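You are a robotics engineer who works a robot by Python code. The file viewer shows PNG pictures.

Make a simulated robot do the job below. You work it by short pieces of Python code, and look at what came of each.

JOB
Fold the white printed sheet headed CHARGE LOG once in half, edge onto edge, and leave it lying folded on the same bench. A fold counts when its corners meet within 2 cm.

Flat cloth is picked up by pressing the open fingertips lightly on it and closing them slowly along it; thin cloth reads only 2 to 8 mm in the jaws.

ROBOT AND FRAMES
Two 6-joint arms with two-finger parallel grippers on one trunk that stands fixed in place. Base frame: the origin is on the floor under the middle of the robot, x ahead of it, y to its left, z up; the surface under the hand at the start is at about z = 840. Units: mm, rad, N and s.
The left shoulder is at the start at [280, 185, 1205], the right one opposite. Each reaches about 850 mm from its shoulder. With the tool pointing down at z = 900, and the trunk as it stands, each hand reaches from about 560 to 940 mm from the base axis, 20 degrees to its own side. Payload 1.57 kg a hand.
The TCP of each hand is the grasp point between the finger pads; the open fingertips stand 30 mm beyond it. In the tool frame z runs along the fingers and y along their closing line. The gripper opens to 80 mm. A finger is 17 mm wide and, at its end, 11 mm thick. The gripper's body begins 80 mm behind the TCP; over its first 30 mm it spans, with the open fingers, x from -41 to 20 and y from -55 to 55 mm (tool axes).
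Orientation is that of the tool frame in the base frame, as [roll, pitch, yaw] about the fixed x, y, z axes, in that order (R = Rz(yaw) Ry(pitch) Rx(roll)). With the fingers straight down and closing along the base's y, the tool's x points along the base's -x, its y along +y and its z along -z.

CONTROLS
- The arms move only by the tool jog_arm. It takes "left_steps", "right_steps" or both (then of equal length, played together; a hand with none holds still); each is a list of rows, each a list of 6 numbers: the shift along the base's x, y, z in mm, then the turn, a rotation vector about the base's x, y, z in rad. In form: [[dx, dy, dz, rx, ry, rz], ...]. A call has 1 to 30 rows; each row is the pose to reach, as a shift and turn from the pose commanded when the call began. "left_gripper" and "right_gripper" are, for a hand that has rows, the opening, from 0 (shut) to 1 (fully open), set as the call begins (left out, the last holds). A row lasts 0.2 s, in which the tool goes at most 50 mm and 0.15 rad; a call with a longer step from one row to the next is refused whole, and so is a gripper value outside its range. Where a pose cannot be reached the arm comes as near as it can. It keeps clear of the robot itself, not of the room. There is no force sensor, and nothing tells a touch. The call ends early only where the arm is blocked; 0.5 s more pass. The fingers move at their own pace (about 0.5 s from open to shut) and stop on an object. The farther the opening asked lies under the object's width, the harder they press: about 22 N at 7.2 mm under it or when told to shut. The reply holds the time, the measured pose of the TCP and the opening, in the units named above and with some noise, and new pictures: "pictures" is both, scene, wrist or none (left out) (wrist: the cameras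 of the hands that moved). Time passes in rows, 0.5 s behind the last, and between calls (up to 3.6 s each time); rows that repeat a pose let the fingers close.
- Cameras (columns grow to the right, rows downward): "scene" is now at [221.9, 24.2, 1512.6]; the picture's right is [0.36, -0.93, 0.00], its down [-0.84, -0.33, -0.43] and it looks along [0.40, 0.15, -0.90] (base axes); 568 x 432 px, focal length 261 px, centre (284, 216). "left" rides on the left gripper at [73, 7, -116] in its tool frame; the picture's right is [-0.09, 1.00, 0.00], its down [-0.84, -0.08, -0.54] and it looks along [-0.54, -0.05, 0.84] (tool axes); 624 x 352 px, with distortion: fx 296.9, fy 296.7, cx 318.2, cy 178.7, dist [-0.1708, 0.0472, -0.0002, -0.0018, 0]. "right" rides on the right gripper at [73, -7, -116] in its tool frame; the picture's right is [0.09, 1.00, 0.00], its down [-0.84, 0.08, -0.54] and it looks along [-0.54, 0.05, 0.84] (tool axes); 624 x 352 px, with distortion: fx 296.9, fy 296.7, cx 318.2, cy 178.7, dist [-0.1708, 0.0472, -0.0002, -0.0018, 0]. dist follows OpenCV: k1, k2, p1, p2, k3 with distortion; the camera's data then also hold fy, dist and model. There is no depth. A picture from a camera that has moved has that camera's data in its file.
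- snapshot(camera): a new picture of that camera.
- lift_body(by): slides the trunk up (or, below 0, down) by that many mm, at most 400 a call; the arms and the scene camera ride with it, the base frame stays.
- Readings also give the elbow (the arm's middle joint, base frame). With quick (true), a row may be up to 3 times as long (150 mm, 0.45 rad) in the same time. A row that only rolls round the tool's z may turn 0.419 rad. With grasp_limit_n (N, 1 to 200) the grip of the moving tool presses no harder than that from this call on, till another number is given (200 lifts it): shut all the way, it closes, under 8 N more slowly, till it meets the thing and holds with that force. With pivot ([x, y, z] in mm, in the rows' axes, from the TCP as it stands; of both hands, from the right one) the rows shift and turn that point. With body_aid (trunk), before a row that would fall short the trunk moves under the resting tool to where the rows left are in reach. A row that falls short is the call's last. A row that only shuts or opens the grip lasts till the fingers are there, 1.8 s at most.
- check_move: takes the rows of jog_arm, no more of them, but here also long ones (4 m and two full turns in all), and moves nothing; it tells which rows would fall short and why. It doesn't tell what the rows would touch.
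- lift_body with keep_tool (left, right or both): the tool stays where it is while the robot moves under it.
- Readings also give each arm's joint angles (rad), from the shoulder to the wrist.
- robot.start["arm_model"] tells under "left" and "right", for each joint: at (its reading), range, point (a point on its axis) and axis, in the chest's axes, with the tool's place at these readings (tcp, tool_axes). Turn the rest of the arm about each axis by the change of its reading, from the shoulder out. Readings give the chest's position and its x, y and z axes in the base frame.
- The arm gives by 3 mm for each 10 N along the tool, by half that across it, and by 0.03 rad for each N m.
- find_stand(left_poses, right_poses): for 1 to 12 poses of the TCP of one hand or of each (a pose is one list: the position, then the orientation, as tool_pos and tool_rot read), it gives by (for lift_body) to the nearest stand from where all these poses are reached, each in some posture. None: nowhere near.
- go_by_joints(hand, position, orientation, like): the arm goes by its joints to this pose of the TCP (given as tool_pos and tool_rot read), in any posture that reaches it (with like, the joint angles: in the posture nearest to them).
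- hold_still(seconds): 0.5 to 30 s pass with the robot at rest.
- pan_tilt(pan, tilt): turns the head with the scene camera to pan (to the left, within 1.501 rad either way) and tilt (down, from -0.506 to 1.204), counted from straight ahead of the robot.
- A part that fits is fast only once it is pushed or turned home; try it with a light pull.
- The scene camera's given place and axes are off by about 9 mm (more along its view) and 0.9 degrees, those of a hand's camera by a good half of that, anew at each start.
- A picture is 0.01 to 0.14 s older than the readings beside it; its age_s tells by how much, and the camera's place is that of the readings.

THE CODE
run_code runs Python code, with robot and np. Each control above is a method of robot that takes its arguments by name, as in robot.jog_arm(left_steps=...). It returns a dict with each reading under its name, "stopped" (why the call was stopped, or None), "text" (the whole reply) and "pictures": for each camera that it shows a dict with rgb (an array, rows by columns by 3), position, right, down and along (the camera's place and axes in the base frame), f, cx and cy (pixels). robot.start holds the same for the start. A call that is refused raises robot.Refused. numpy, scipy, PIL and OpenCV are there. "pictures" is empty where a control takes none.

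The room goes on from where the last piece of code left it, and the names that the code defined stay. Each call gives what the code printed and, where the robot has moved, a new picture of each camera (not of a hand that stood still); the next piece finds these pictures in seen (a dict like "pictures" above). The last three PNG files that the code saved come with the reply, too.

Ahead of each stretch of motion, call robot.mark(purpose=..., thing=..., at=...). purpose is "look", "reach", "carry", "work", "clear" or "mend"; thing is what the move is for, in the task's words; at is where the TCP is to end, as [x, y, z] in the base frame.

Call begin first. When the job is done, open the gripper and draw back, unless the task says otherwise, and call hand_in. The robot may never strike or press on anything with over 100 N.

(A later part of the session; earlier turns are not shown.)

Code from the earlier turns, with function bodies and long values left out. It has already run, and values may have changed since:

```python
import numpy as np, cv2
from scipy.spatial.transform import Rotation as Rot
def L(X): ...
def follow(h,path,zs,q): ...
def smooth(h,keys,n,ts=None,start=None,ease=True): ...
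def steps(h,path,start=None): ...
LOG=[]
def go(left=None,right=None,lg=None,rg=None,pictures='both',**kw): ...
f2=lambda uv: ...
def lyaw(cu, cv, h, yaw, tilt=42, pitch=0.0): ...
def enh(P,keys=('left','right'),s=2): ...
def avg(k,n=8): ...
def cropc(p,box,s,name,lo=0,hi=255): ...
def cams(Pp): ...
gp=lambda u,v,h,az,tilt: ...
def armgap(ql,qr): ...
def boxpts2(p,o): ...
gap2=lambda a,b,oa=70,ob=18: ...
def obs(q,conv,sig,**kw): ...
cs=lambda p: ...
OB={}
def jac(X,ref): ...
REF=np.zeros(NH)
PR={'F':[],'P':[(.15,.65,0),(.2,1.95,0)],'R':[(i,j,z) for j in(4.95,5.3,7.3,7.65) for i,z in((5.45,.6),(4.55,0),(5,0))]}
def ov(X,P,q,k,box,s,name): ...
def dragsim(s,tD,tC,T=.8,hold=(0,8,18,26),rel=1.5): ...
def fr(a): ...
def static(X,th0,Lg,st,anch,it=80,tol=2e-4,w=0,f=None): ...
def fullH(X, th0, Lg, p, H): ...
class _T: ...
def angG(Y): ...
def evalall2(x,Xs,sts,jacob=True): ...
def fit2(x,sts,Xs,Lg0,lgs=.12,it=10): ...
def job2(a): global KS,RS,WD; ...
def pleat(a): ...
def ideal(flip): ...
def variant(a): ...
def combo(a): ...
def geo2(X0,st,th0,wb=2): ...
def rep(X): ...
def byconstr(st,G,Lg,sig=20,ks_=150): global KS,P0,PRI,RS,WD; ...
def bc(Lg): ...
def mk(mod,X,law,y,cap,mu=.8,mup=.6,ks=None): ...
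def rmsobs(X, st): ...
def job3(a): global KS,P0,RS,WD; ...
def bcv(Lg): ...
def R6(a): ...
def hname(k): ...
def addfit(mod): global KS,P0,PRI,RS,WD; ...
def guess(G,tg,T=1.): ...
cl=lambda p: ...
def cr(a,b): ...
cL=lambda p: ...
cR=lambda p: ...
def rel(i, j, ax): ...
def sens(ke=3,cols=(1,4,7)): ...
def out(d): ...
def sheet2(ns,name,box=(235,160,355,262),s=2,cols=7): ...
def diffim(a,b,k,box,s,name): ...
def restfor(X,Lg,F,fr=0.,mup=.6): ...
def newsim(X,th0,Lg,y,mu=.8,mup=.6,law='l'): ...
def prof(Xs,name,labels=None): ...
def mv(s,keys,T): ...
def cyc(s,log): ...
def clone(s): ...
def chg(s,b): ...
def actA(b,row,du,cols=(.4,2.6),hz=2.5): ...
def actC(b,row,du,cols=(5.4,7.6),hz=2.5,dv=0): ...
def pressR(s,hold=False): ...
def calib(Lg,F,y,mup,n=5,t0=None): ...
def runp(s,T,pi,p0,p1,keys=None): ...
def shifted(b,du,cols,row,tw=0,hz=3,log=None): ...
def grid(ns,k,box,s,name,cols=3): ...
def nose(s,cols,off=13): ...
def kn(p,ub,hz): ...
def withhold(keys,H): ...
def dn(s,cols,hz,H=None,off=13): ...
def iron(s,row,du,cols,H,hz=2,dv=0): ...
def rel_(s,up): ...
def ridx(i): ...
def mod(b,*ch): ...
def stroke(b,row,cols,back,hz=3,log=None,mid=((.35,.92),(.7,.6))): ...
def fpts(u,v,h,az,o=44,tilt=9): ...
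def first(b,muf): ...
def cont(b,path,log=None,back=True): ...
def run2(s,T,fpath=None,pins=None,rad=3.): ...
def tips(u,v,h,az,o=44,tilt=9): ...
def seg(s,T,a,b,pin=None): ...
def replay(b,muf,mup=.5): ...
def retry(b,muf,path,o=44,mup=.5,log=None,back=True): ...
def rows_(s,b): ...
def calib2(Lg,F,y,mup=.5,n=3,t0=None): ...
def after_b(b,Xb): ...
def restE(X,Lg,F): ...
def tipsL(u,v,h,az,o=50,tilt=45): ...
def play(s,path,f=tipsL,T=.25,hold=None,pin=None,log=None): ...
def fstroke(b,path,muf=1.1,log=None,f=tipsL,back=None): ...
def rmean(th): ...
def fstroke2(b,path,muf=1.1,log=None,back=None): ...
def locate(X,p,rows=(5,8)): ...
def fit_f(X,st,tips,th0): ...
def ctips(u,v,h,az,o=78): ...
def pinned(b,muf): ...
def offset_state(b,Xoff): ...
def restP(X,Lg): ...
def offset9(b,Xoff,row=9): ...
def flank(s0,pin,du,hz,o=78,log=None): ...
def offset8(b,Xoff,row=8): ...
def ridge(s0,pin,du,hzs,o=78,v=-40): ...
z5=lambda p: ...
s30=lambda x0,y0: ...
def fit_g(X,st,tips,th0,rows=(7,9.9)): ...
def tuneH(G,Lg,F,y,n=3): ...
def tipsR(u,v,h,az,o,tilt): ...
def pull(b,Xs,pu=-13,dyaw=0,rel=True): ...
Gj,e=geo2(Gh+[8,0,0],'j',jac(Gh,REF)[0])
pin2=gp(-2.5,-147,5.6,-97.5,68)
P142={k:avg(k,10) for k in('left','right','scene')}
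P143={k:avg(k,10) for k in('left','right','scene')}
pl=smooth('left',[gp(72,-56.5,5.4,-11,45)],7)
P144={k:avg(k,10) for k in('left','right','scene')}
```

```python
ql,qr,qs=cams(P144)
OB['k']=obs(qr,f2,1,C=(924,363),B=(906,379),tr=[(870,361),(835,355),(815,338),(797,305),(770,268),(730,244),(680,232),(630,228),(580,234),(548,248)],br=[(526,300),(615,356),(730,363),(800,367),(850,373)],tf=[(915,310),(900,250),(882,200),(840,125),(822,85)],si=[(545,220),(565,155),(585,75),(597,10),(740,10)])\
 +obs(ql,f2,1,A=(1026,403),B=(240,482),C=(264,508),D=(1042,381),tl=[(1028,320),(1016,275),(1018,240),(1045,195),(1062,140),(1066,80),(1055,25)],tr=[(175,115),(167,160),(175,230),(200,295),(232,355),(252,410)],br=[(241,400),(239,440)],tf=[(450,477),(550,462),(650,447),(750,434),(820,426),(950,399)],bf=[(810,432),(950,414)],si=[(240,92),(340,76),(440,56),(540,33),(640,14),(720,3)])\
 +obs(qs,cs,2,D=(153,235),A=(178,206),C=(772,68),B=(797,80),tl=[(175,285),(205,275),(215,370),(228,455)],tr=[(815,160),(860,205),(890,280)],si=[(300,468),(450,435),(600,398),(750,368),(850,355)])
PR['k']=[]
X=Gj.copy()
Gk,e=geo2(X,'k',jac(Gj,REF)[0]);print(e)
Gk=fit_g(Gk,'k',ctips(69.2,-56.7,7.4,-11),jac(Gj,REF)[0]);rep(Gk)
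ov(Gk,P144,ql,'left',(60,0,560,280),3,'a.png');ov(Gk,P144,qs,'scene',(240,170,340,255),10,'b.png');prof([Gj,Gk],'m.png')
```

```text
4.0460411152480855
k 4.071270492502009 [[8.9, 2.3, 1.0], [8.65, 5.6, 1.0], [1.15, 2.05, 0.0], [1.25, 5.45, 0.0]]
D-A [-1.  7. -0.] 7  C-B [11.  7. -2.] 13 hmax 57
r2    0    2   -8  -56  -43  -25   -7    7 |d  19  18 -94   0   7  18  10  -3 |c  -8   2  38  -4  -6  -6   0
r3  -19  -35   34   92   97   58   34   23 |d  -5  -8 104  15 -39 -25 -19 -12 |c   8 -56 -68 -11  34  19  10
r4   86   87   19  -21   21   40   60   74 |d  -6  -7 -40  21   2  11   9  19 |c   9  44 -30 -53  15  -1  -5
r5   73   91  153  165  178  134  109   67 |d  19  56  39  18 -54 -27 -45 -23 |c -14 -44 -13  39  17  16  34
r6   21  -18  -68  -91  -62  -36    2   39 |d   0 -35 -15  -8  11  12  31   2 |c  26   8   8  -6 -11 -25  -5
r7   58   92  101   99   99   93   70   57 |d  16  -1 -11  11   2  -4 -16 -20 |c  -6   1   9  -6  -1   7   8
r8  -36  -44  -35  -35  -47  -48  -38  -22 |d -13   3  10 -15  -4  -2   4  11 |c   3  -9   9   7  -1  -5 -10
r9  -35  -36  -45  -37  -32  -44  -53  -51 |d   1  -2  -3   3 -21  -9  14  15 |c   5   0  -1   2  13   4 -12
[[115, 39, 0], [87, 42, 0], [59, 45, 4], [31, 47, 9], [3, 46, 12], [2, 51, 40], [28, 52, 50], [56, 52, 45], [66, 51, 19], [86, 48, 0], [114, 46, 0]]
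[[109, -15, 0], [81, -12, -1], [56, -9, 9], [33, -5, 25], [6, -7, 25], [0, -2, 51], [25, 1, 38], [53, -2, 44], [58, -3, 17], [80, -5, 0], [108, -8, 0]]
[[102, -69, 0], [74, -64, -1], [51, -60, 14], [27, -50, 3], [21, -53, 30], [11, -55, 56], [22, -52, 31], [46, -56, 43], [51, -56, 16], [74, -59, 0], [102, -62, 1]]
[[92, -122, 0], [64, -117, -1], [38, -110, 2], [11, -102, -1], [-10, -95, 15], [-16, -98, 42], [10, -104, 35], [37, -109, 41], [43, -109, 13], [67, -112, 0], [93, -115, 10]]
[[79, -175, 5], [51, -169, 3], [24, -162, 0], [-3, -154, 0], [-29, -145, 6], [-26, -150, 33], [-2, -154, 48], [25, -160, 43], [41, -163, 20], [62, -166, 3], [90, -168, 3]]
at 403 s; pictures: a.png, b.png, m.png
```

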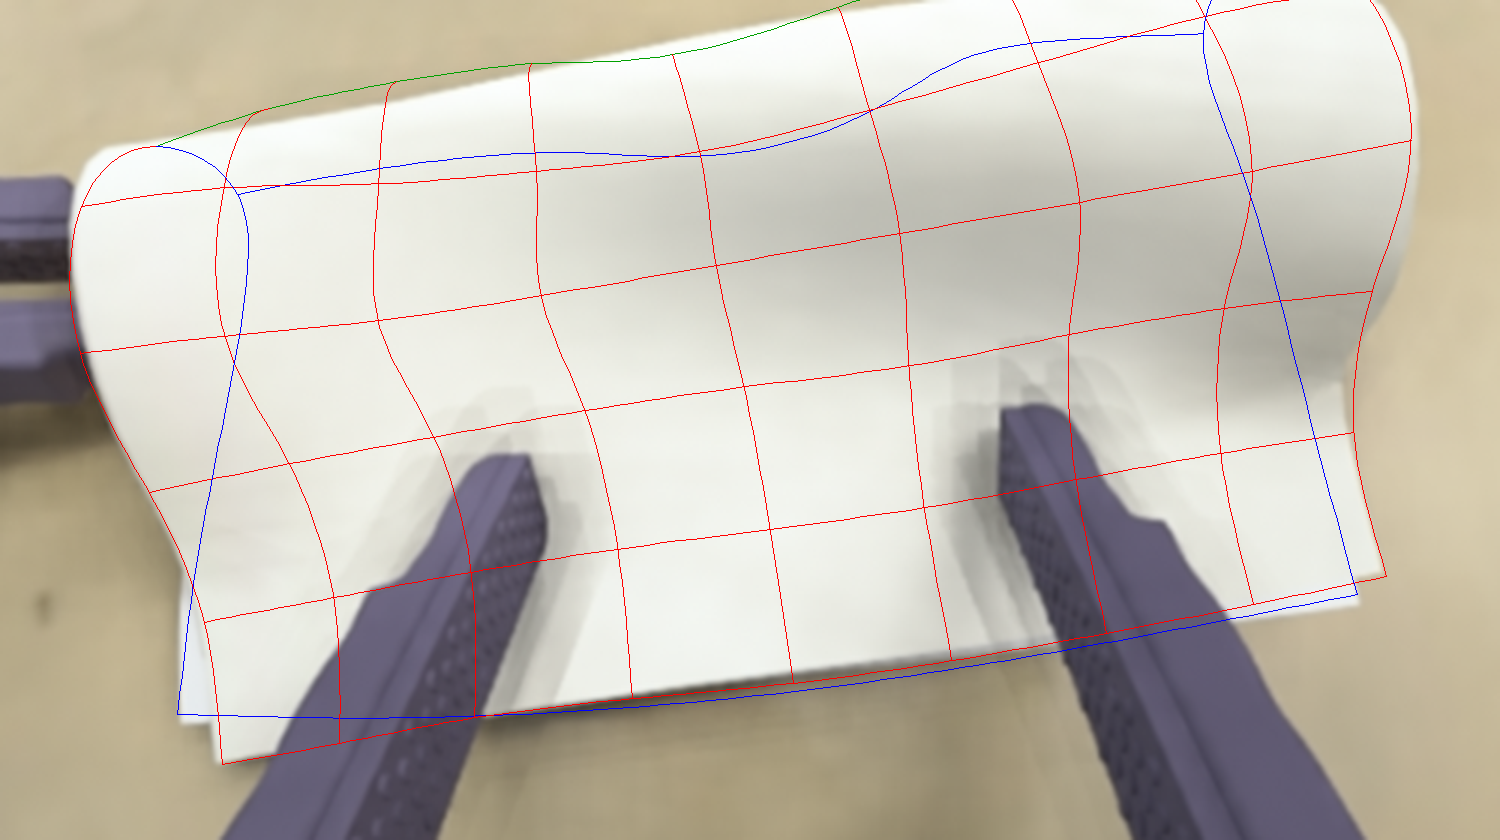

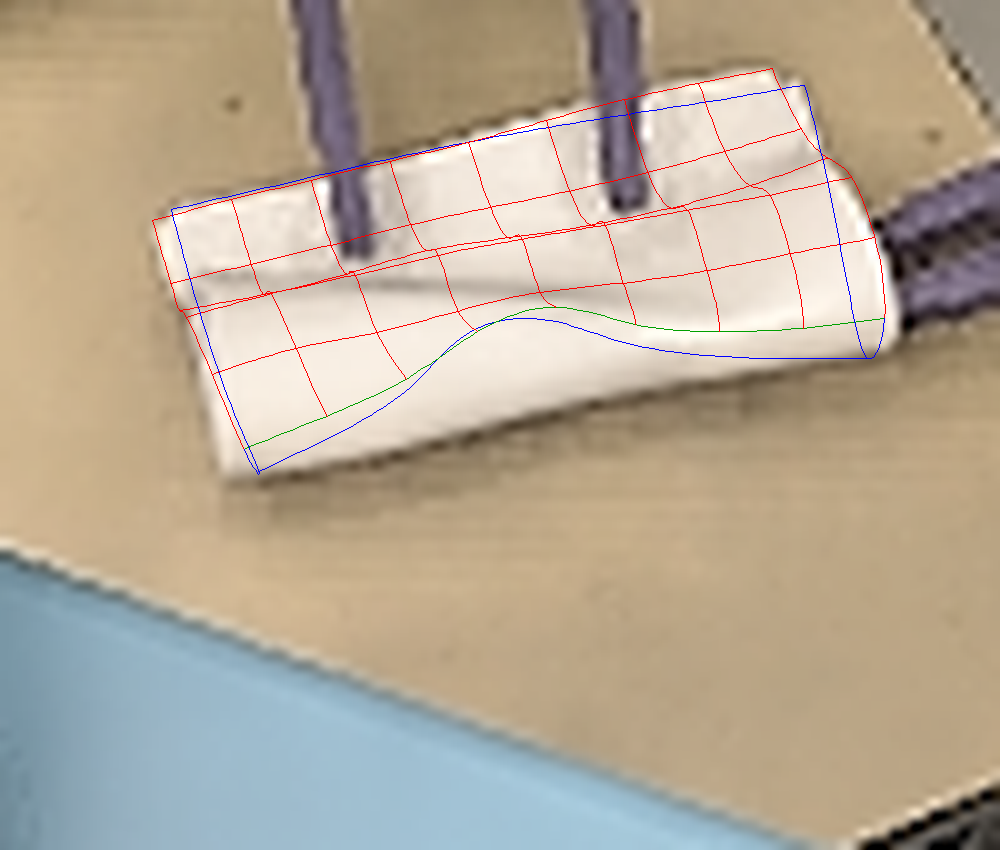

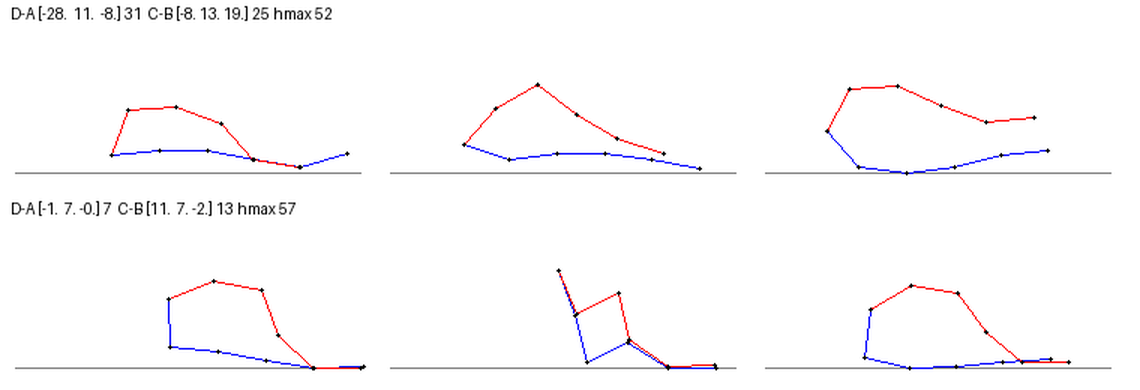

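```python
Ps=avg('scene',30);cropc(Ps,(250,183,290,223),25,'a.png',130,255)
OB['k']=obs(qr,f2,1,C=(924,363),B=(906,379),tr=[(870,361),(835,355),(815,338),(797,305),(770,268),(730,244),(680,232),(630,228),(580,234),(548,248)],br=[(526,300),(615,356),(730,363),(800,367),(850,373)],tf=[(915,310),(900,250),(882,200),(840,125),(822,85)],si=[(545,220),(565,155),(585,75),(597,10)])\
 +obs(ql,f2,1,A=(1026,403),B=(240,482),C=(264,508),D=(1042,381),tl=[(1028,320),(1016,275),(1018,240),(1045,195),(1062,140),(1066,80),(1055,25)],tr=[(175,115),(167,160),(175,230),(200,295),(232,355),(252,410)],br=[(241,400),(239,440)],tf=[(450,477),(550,462),(650,447),(750,434),(820,426),(950,399)],bf=[(810,432),(950,414)],si=[(240,92),(340,76),(440,56),(540,33),(640,14),(720,3)])\
 +obs(qs,cs,2,D=(153,235),A=(178,206),C=(772,68),B=(797,80),tl=[(175,285),(205,275),(215,370),(228,455)],tr=[(815,160),(860,205),(890,280)])
PR['k']=[]
Gk,e=geo2(Gj,'k',jac(Gj,REF)[0]);print(e)
Gk=fit_g(Gk,'k',ctips(69.2,-56.7,7.4,-11),jac(Gj,REF)[0]);rep(Gk)
ov(Gk,P144,qs,'scene',(240,170,340,255),10,'b.png');prof([Gj,Gk],'m.png')
```

```text
1.0276591452632762
k 1.0278576822203982 [[9.0, 2.3, 1.0], [8.7, 5.55, 1.0], [1.1, 2.15, 0.0], [1.15, 5.45, 0.0]]
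D-A [-5.  7. -0.] 9  C-B [10.  6. -1.] 12 hmax 52
r2    0    0    0   -2   -5   -6   -5   -3 |d   0   0   0  -2  -2   0   1 -10 |c   0   0   1   1   0  -1   7
r3   22   19   17   15   15   13   12   20 |d  -4  -4  -4  -3  -2   0   2   4 |c   3   3   3   2   2   0  -1
r4   66   70   74   77   80   80   80   79 |d   2   2   2   1   0   2   4   2 |c  -1  -1  -1  -1   0  -1  -2
r5   65   65   65   67   73   89   67   58 |d   2   2   4   8  26 -28 -11  -5 |c  -1  -2  -3  -7 -20  18   6
r6   32   32   31   26    4    7   33   41 |d   2   3   0  -6 -24  28   8   0 |c  -1  -1   3  16 -22  -9  -3
r7   59   69   72   77   95   74   62   53 |d  18   4   2   2  -3 -10 -13 -14 |c -13  -3  -2   0   5   5   6
r8  -16  -38  -47  -53  -56  -49  -39  -25 |d -28 -12  -6  -6  -1   1   7  12 |c  11   6   3   2  -4  -7 -10
r9  -42  -33  -28  -28  -25  -41  -50  -49 |d   1   1  -6   3 -22  -6  13  16 |c   1   1   3   0  13   3 -11
[[117, 38, 0], [90, 43, -1], [63, 48, 0], [35, 53, 0], [10, 58, 10], [7, 57, 38], [31, 53, 52], [59, 49, 49], [71, 49, 24], [84, 48, 0], [112, 46, 0]]
[[108, -15, 0], [81, -10, 0], [53, -5, 0], [26, 0, 0], [0, 5, 8], [-2, 4, 36], [23, -1, 48], [50, -4, 44], [56, -2, 17], [79, -5, 1], [107, -8, 1]]
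[[99, -68, 0], [72, -63, 0], [44, -58, 1], [17, -53, 0], [-10, -48, 6], [-10, -49, 33], [16, -54, 42], [43, -57, 40], [47, -56, 12], [73, -59, 1], [100, -62, 1]]
[[89, -121, 0], [62, -116, 0], [35, -111, 1], [7, -106, 0], [-20, -101, 5], [-19, -101, 33], [7, -104, 42], [34, -109, 39], [42, -110, 12], [67, -113, 0], [93, -115, 9]]
[[80, -174, 5], [52, -169, 4], [25, -164, 4], [-2, -160, 0], [-29, -155, 7], [-26, -154, 35], [-2, -156, 48], [25, -160, 43], [41, -163, 20], [62, -166, 3], [90, -168, 3]]
at 403 s; pictures: a.png, b.png, m.png
```

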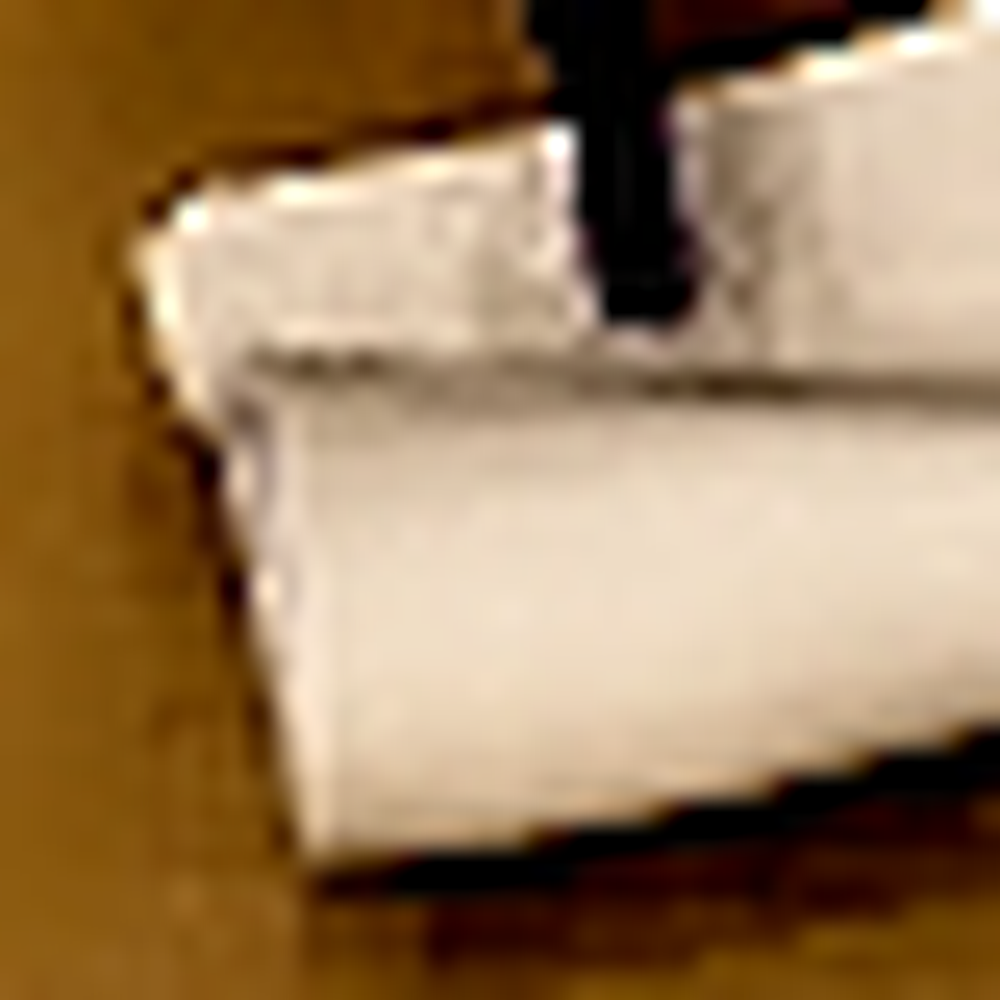

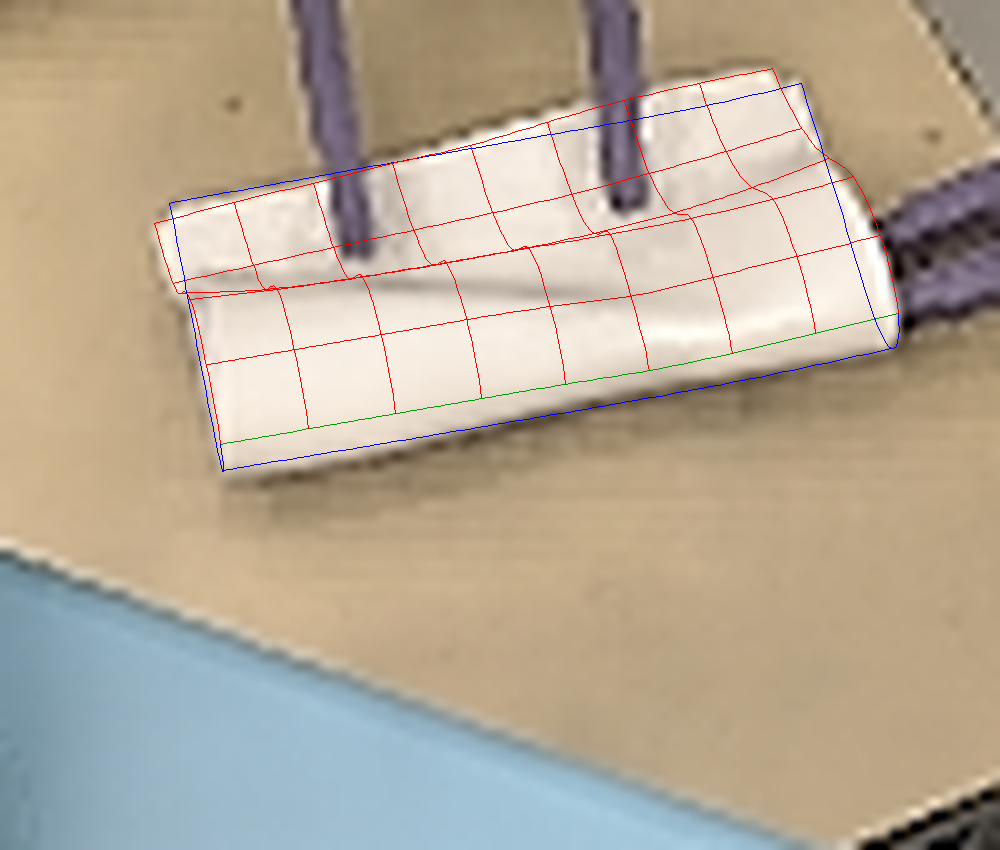

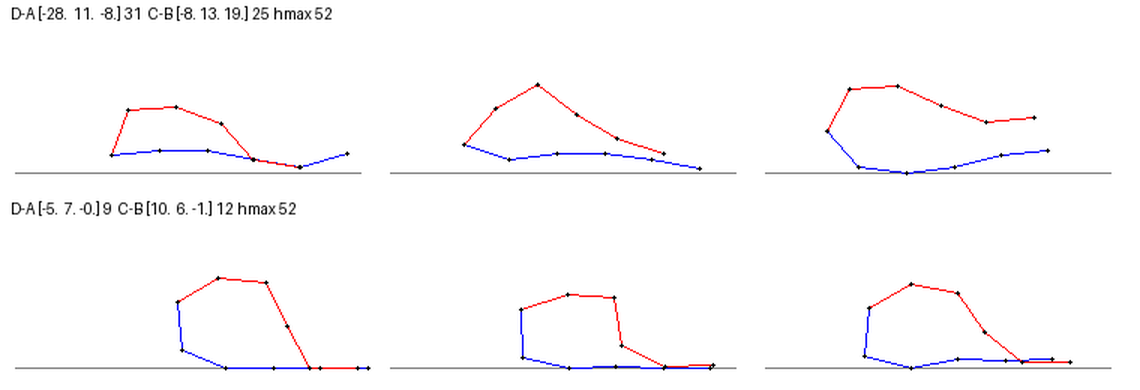

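```python
k2=gp(87.5,-65.6,5.4,-17.4,45)
pl=smooth('left',[k2],8)
print(steps('left',pl),gap2(k2,pin2,78,11),gap2(gp(105,-76,5.4,-24,45),pin2,78,11))
qs_=follow('left',pl,1274.5,np.array([0.122, 1.51, 0.0, 1.1, 0.319, 1.288, 0.227]));print(qs_[-1],armgap(qs_[-1][0],[-0.072, 1.791, 0.0, 0.778, 0.918, 1.524, 0.478]))
r=go(left=pl,pictures=None)
P145={k:avg(k,10) for k in('left','right','scene')}
enh(P145);cropc(P145['scene'],(240,165,340,250),10,'scene.png')
```

```text
(np.float64(2.8576017943483034), 0.01723512636344399) 54.13876520550335 62.10890382432354
(array([0.09, 1.58, 0.  , 0.91, 0.25, 1.41, 0.22]), np.float64(3.7564756360425757e-13)) 315.72100011563515
t 405.1 stopped None chest [279.4, -0.8, 1272.9]
left tip [ 79.03 -62.87   7.61] err [-2.67  0.8   2.09] rot err mrad [6.77 3.76 0.36] open 77.5 q [0.089, 1.58, 0.0, 0.908, 0.251, 1.419, 0.223]
right tip [  -0.1  -141.1     8.71] err [ 1.46 -0.09  2.96] rot err mrad [ 4.91 -2.37 -4.69] open 10.8 q [-0.072, 1.789, 0.0, 0.782, 0.92, 1.522, 0.478]
at 405 s; pictures: scene, left, left.png, right.png, scene.png
```

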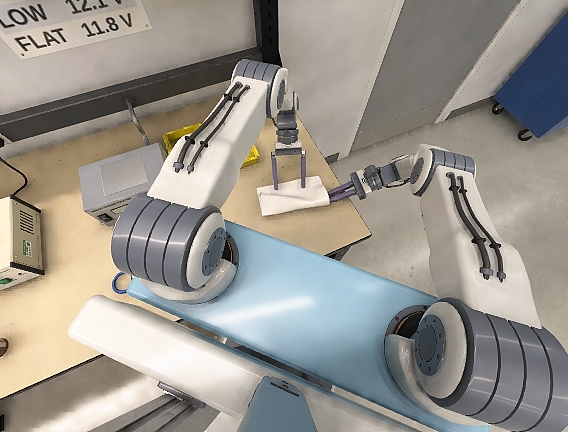

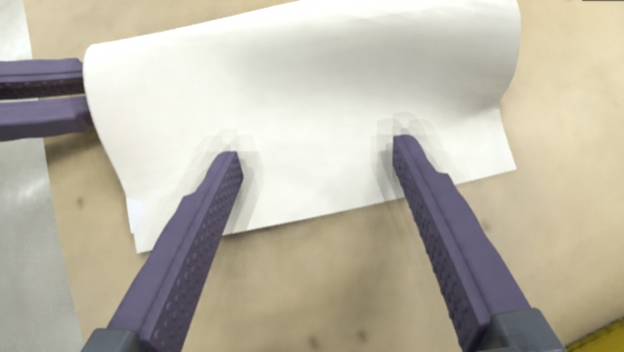

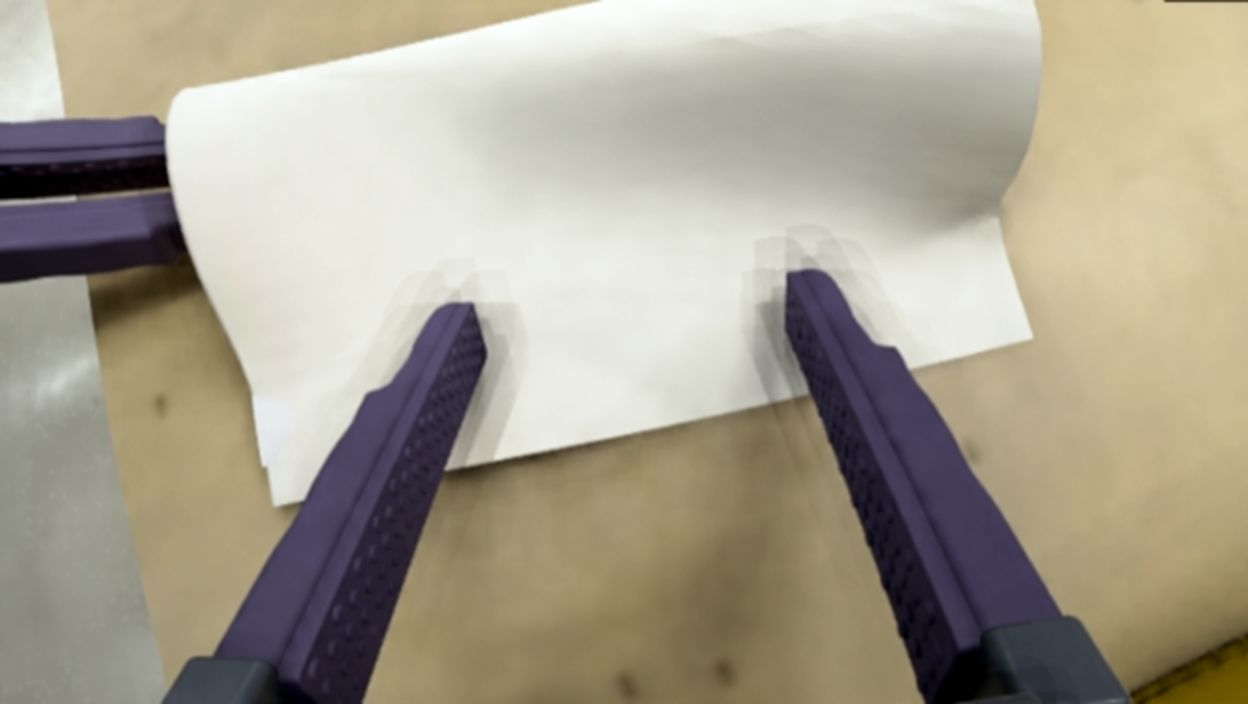

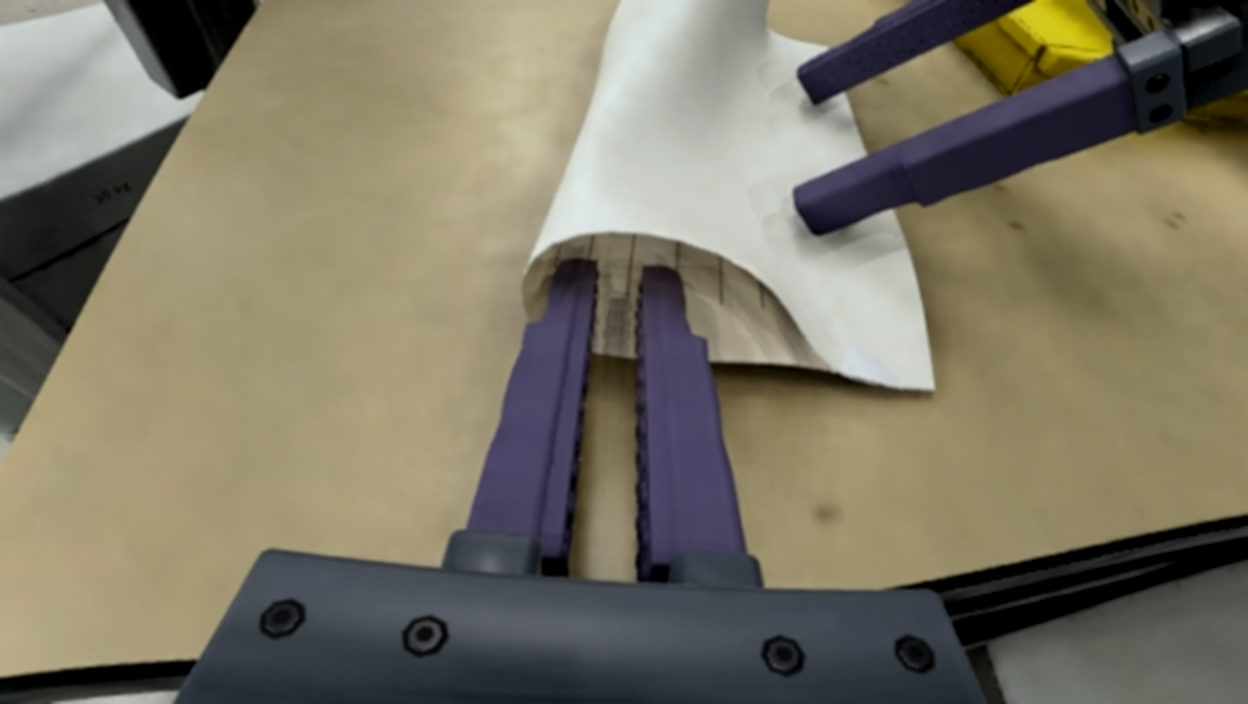

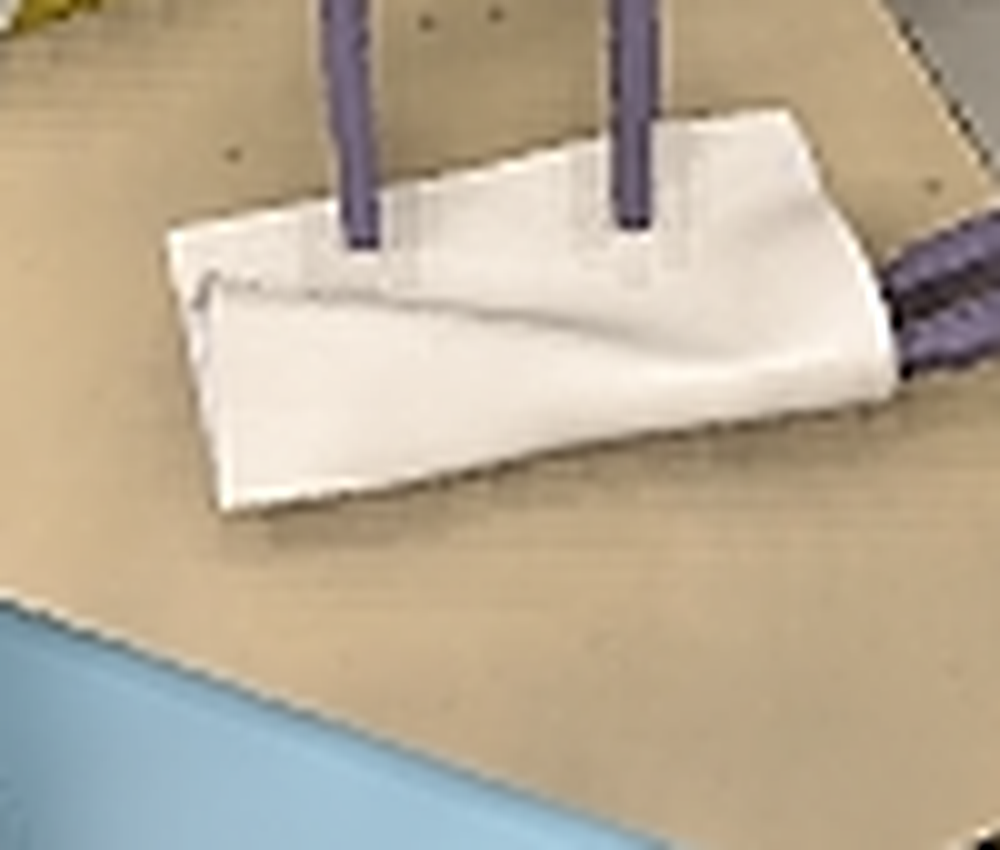

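```python
print([k for k in LOG[-1].keys()])
def tiph(r,hand='left',o=77.6):
    T=np.array(r[hand+'_tool_pos']) if hand+'_tool_pos' in r else np.array(r[hand]['tool_pos']);e=r[hand+'_tool_rot'] if hand+'_tool_rot' in r else r[hand]['tool_rot']
    R=Rot.from_euler('xyz',e).as_matrix();out=[]
    for sg in(1,-1):
        c=np.array([L(T+R@np.array([x,sg*(o/2+5.5),30])) for x in(-8.5,8.5)]);out.append(c[np.argmin(c[:,2])])
    return np.round(sorted(out,key=lambda p:-p[1]),2).tolist()
for r in LOG[-8:]: print(tiph(r))
ql,qr,qs=cams(P145);cs2=lambda p:cs((p[0],p[1]-50))
OB['l']=obs(qr,f2,1,C=(935,391),tr=[(900,388),(860,380),(830,368),(805,338),(780,300),(745,267),(700,247),(640,233),(590,234),(550,246)],br=[(524,295),(615,356),(730,363),(800,367)],tf=[(928,340),(917,280),(900,225),(866,148),(850,100)],si=[(545,220),(572,155),(597,80),(612,20)])\
 +obs(ql,f2,1,B=(263,466),C=(274,506),D=(1033,338),tl=[(1018,290),(1002,240),(1003,200),(1025,160),(1038,100),(1041,50),(1035,10)],tr=[(172,105),(166,150),(178,215),(205,285),(235,345),(252,395)],tf=[(450,470),(550,451),(650,430),(750,409),(805,396),(920,368),(980,352)],si=[(240,80),(340,60),(440,37),(540,14),(590,3)])\
 +obs(qs,cs2,2,D=(166,236),C=(790,109),tl=[(185,295),(215,275),(217,380),(222,490)],tr=[(822,190),(865,250),(890,330)],bl=[(200,370)])
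PR['l']=[]
Gl,e=geo2(Gk,'l',jac(Gk,REF)[0]);print(e)
Gl=fit_g(Gl,'l',ctips(84.8,-64.8,7.4,-17.4),jac(Gk,REF)[0]);rep(Gl)
ov(Gl,P145,qs,'scene',(240,165,340,250),10,'b.png');prof([Gk,Gl],'m.png');cropc(P145['right'],(380,130,500,220),8,'a.png',60,230)
```

```text
['stopped', 'text', 'time', 'left_tool_pos', 'left_tool_rot', 'left_opening', 'left_joint angles', 'left_elbow', 'right_tool_pos', 'right_tool_rot', 'right_opening', 'right_joint angles', 'right_elbow', "left joints allow a turn about the tool's z of", 'trunk travel left (down, up)', 'chest position', 'chest axes', 'head pan, tilt', 'pictures']
[[27.22, -7.64, 3.58], [15.31, -95.43, 2.79]]
[[34.85, -6.45, 3.27], [23.54, -94.32, 2.29]]
[[29.4, -6.5, 24.77], [18.18, -94.38, 24.23]]
[[40.72, -7.21, 3.45], [28.68, -94.99, 2.98]]
[[50.58, -7.02, 1.91], [36.97, -94.57, 1.62]]
[[62.52, -9.31, 1.34], [47.65, -96.65, 0.94]]
[[77.56, -13.21, 0.8], [60.62, -100.18, 0.76]]
[[97.97, -22.35, 1.8], [71.51, -106.91, 1.33]]
1.1444637790407617
l 1.126915630437356 [[9.35, 2.35, 1.0], [8.9, 5.6, 1.0], [0.55, 2.25, 0.0], [0.8, 5.55, 0.0]]
D-A [0. 3. 1.] 3  C-B [13.  1.  1.] 13 hmax 51
r2    0    0    0   -1   -5   -7   -7   -6 |d   0   0   0  -3  -2  -1   0  -9 |c   0   0   2   2   1   0   6
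r3   24   22   19   19   18   17   16   24 |d  -3  -4  -4  -3  -2  -1   1   3 |c   3   3   2   2   2   1  -1
r4   79   81   83   85   86   85   83   81 |d  -1  -1   0  -1  -3  -1   0  -1 |c   0   1   0   1   2   1   0
r5   54   55   57   59   65   83   65   60 |d   1   1   2   6  25 -26  -8  -3 |c  -1  -1  -2  -6 -18  17   4
r6   25   27   28   24    4    6   30   38 |d   4   3   1  -5 -23  27   9   4 |c  -3  -2   2  16 -20  -8  -5
r7   71   74   75   77   92   70   57   47 |d   8   1  -1  -1  -5 -10 -11 -12 |c  -6  -2   0   2   6   6   6
r8  -22  -37  -44  -48  -48  -42  -33  -23 |d -21 -12  -7  -5  -1   1   4   7 |c  10   6   4   2  -2  -4  -6
r9  -45  -37  -31  -28  -29  -39  -46  -45 |d   0   2  -1  -1 -14  -6   8  18 |c   1  -1   1   2   9   3  -7
[[126, 34, 0], [99, 40, 0], [71, 46, 0], [44, 52, 0], [19, 58, 12], [25, 55, 39], [49, 49, 51], [76, 42, 51], [84, 43, 24], [99, 41, 0], [126, 37, 1]]
[[114, -19, 0], [87, -13, 0], [60, -7, 0], [32, 0, 0], [7, 5, 10], [11, 3, 37], [36, -3, 48], [63, -9, 45], [68, -8, 18], [91, -12, 1], [118, -16, 1]]
[[102, -72, 0], [75, -65, 0], [48, -59, 1], [20, -53, 0], [-6, -47, 7], [-1, -49, 35], [24, -56, 43], [52, -61, 41], [57, -61, 14], [82, -65, 1], [109, -70, 2]]
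[[90, -124, 0], [63, -118, 0], [36, -112, 2], [9, -106, 0], [-18, -100, 6], [-15, -100, 34], [11, -105, 42], [38, -112, 40], [48, -114, 14], [73, -118, 0], [99, -123, 8]]
[[78, -177, 0], [51, -170, 4], [24, -164, 5], [-3, -158, 0], [-29, -153, 7], [-26, -152, 35], [-1, -157, 47], [25, -163, 40], [41, -167, 18], [64, -171, 2], [91, -176, 1]]
at 405 s; pictures: b.png, m.png, a.png
```

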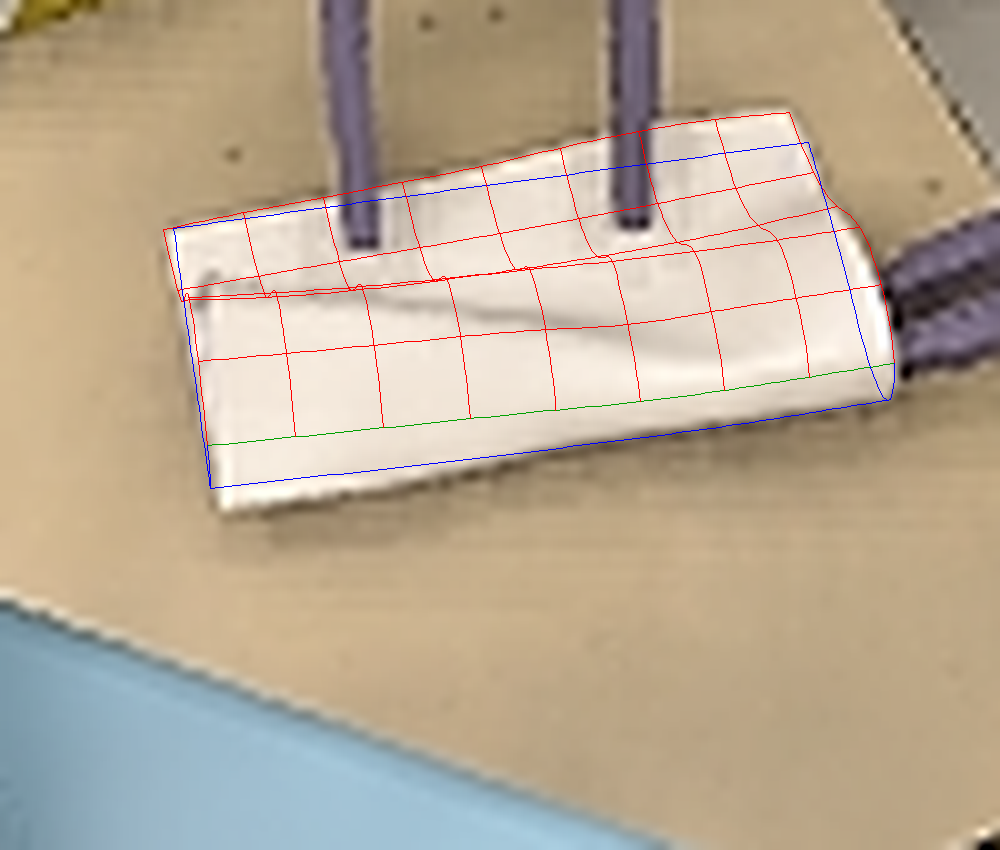

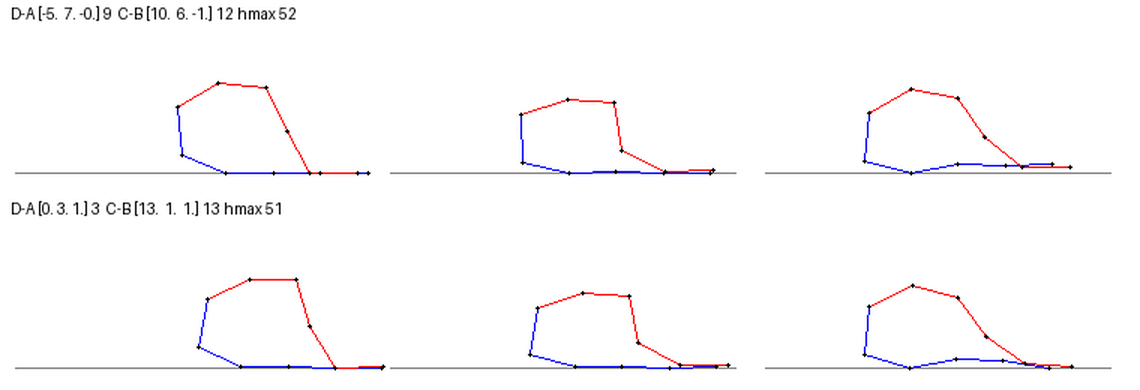

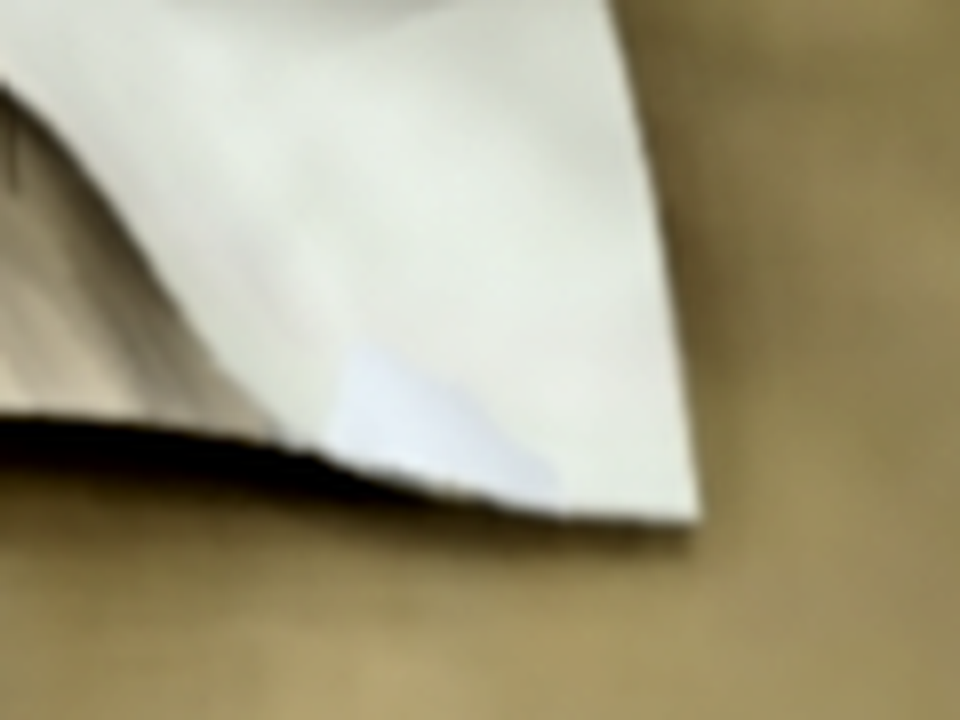

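```python
gpp=lambda u,v,h,az,p:lyaw(u,v,h,az-90,45,p)
k3=gpp(87.5,-65.2,5.0,-17.2,-0.016);k4=gpp(105,-68,4.7,-16.5,-0.016)
pl=smooth('left',[k3],2)+smooth('left',[k4],8,start=k3)
print(steps('left',pl));bp=np.array([L(x) for x in boxpts2(k4,78)]);print('over tray',np.round(bp[bp[:,0]>200][:,2].min(),1))
r=go(left=pl,pictures=None);print(tiph(r))
P146={k:avg(k,10) for k in('left','right','scene')}
enh(P146);cropc(P146['scene'],(240,165,340,250),10,'scene.png')
```

```text
(np.float64(2.738317184093007), 0.008188168855887587)
over tray 52.6
t 407.5 stopped None chest [278.8, 0.0, 1274.2]
left tip [ 96.24 -66.12   7.31] err [-2.84 -0.06  2.39] rot err mrad [17.93  5.81  7.38] open 76.9 q [0.113, 1.635, 0.0, 0.771, 0.255, 1.501, 0.239]
right tip [   0.53 -139.58    8.32] err [1.91 1.41 2.46] rot err mrad [  8.72  -4.   -10.48] open 10.5 q [-0.073, 1.791, 0.0, 0.78, 0.925, 1.52, 0.48]
[[114.22, -25.2, 1.22], [89.69, -110.34, 1.26]]
at 407 s; pictures: scene, left, left.png, right.png, scene.png
```

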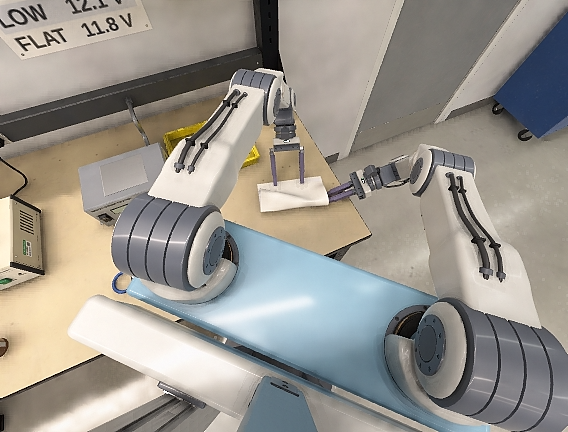

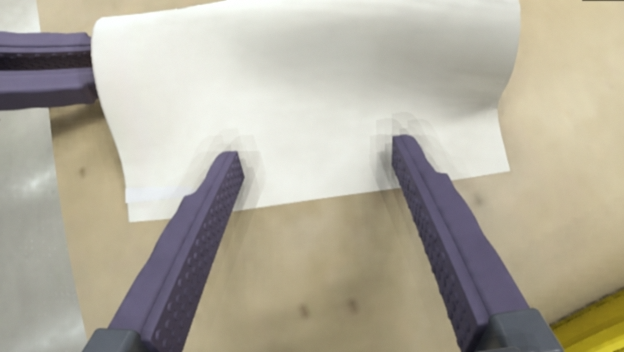

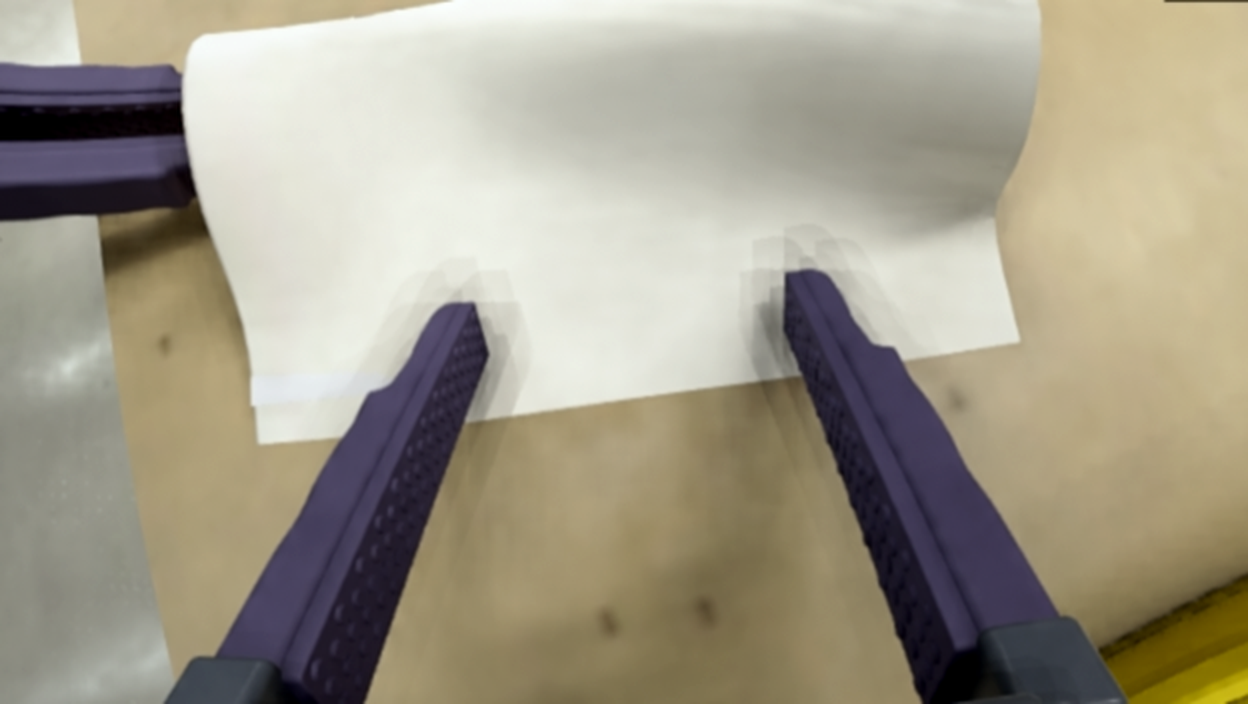

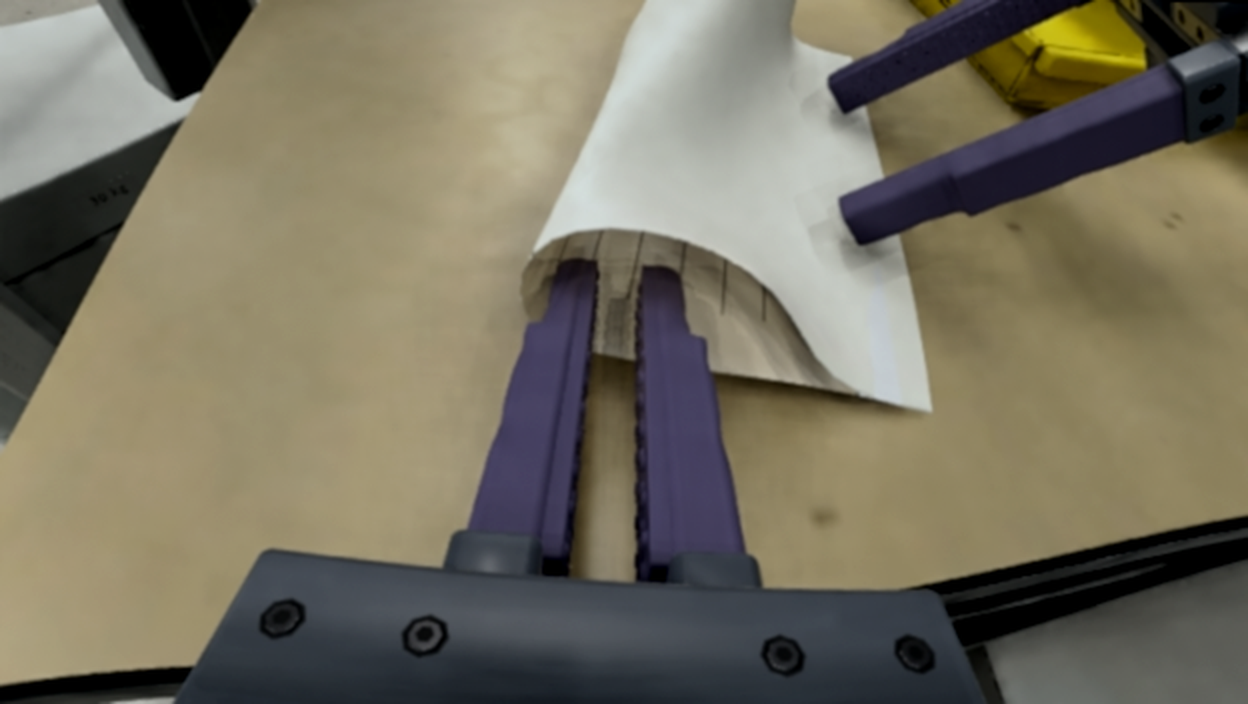

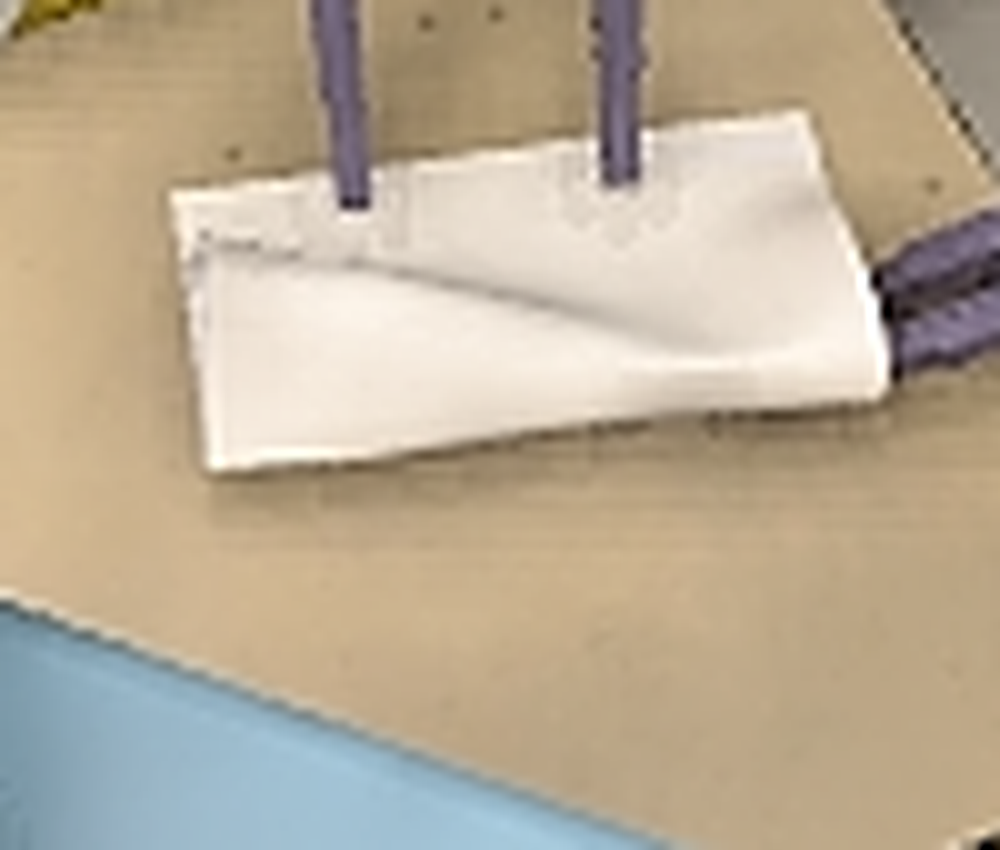

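```python
pl=smooth('left',[gpp(102.5,-67.5,11,-16.5,-0.008),gp(100,-67,40,-16.5,45),gp(88,-63,78,-16.5,45)],12)
print(steps('left',pl))
robot.mark(purpose='clear',thing='top half of the CHARGE LOG sheet',at=[float(x) for x in pl[-1][0]])
r=go(left=pl,pictures=None)
P147={k:avg(k,10) for k in('left','right','scene')}
enh(P147);cropc(P147['scene'],(240,165,340,250),10,'scene.png')
```

```text
(np.float64(8.022271674314723), 0.004381973081894656)
t 410.2 stopped None chest [279.2, 0.2, 1274.2]
left tip [ 82.76 -61.74  77.38] err [ 0.47 -0.57 -0.61] rot err mrad [ 6.4  -2.29  0.26] open 77.5 q [0.099, 1.354, 0.0, 1.145, 0.255, 1.398, 0.225]
right tip [  -0.7  -140.66    8.79] err [0.88 0.32 2.96] rot err mrad [ 7.79 -3.48 -3.55] open 10.7 q [-0.072, 1.792, 0.0, 0.775, 0.918, 1.525, 0.48]
at 411 s; pictures: scene, left, left.png, right.png, scene.png
```

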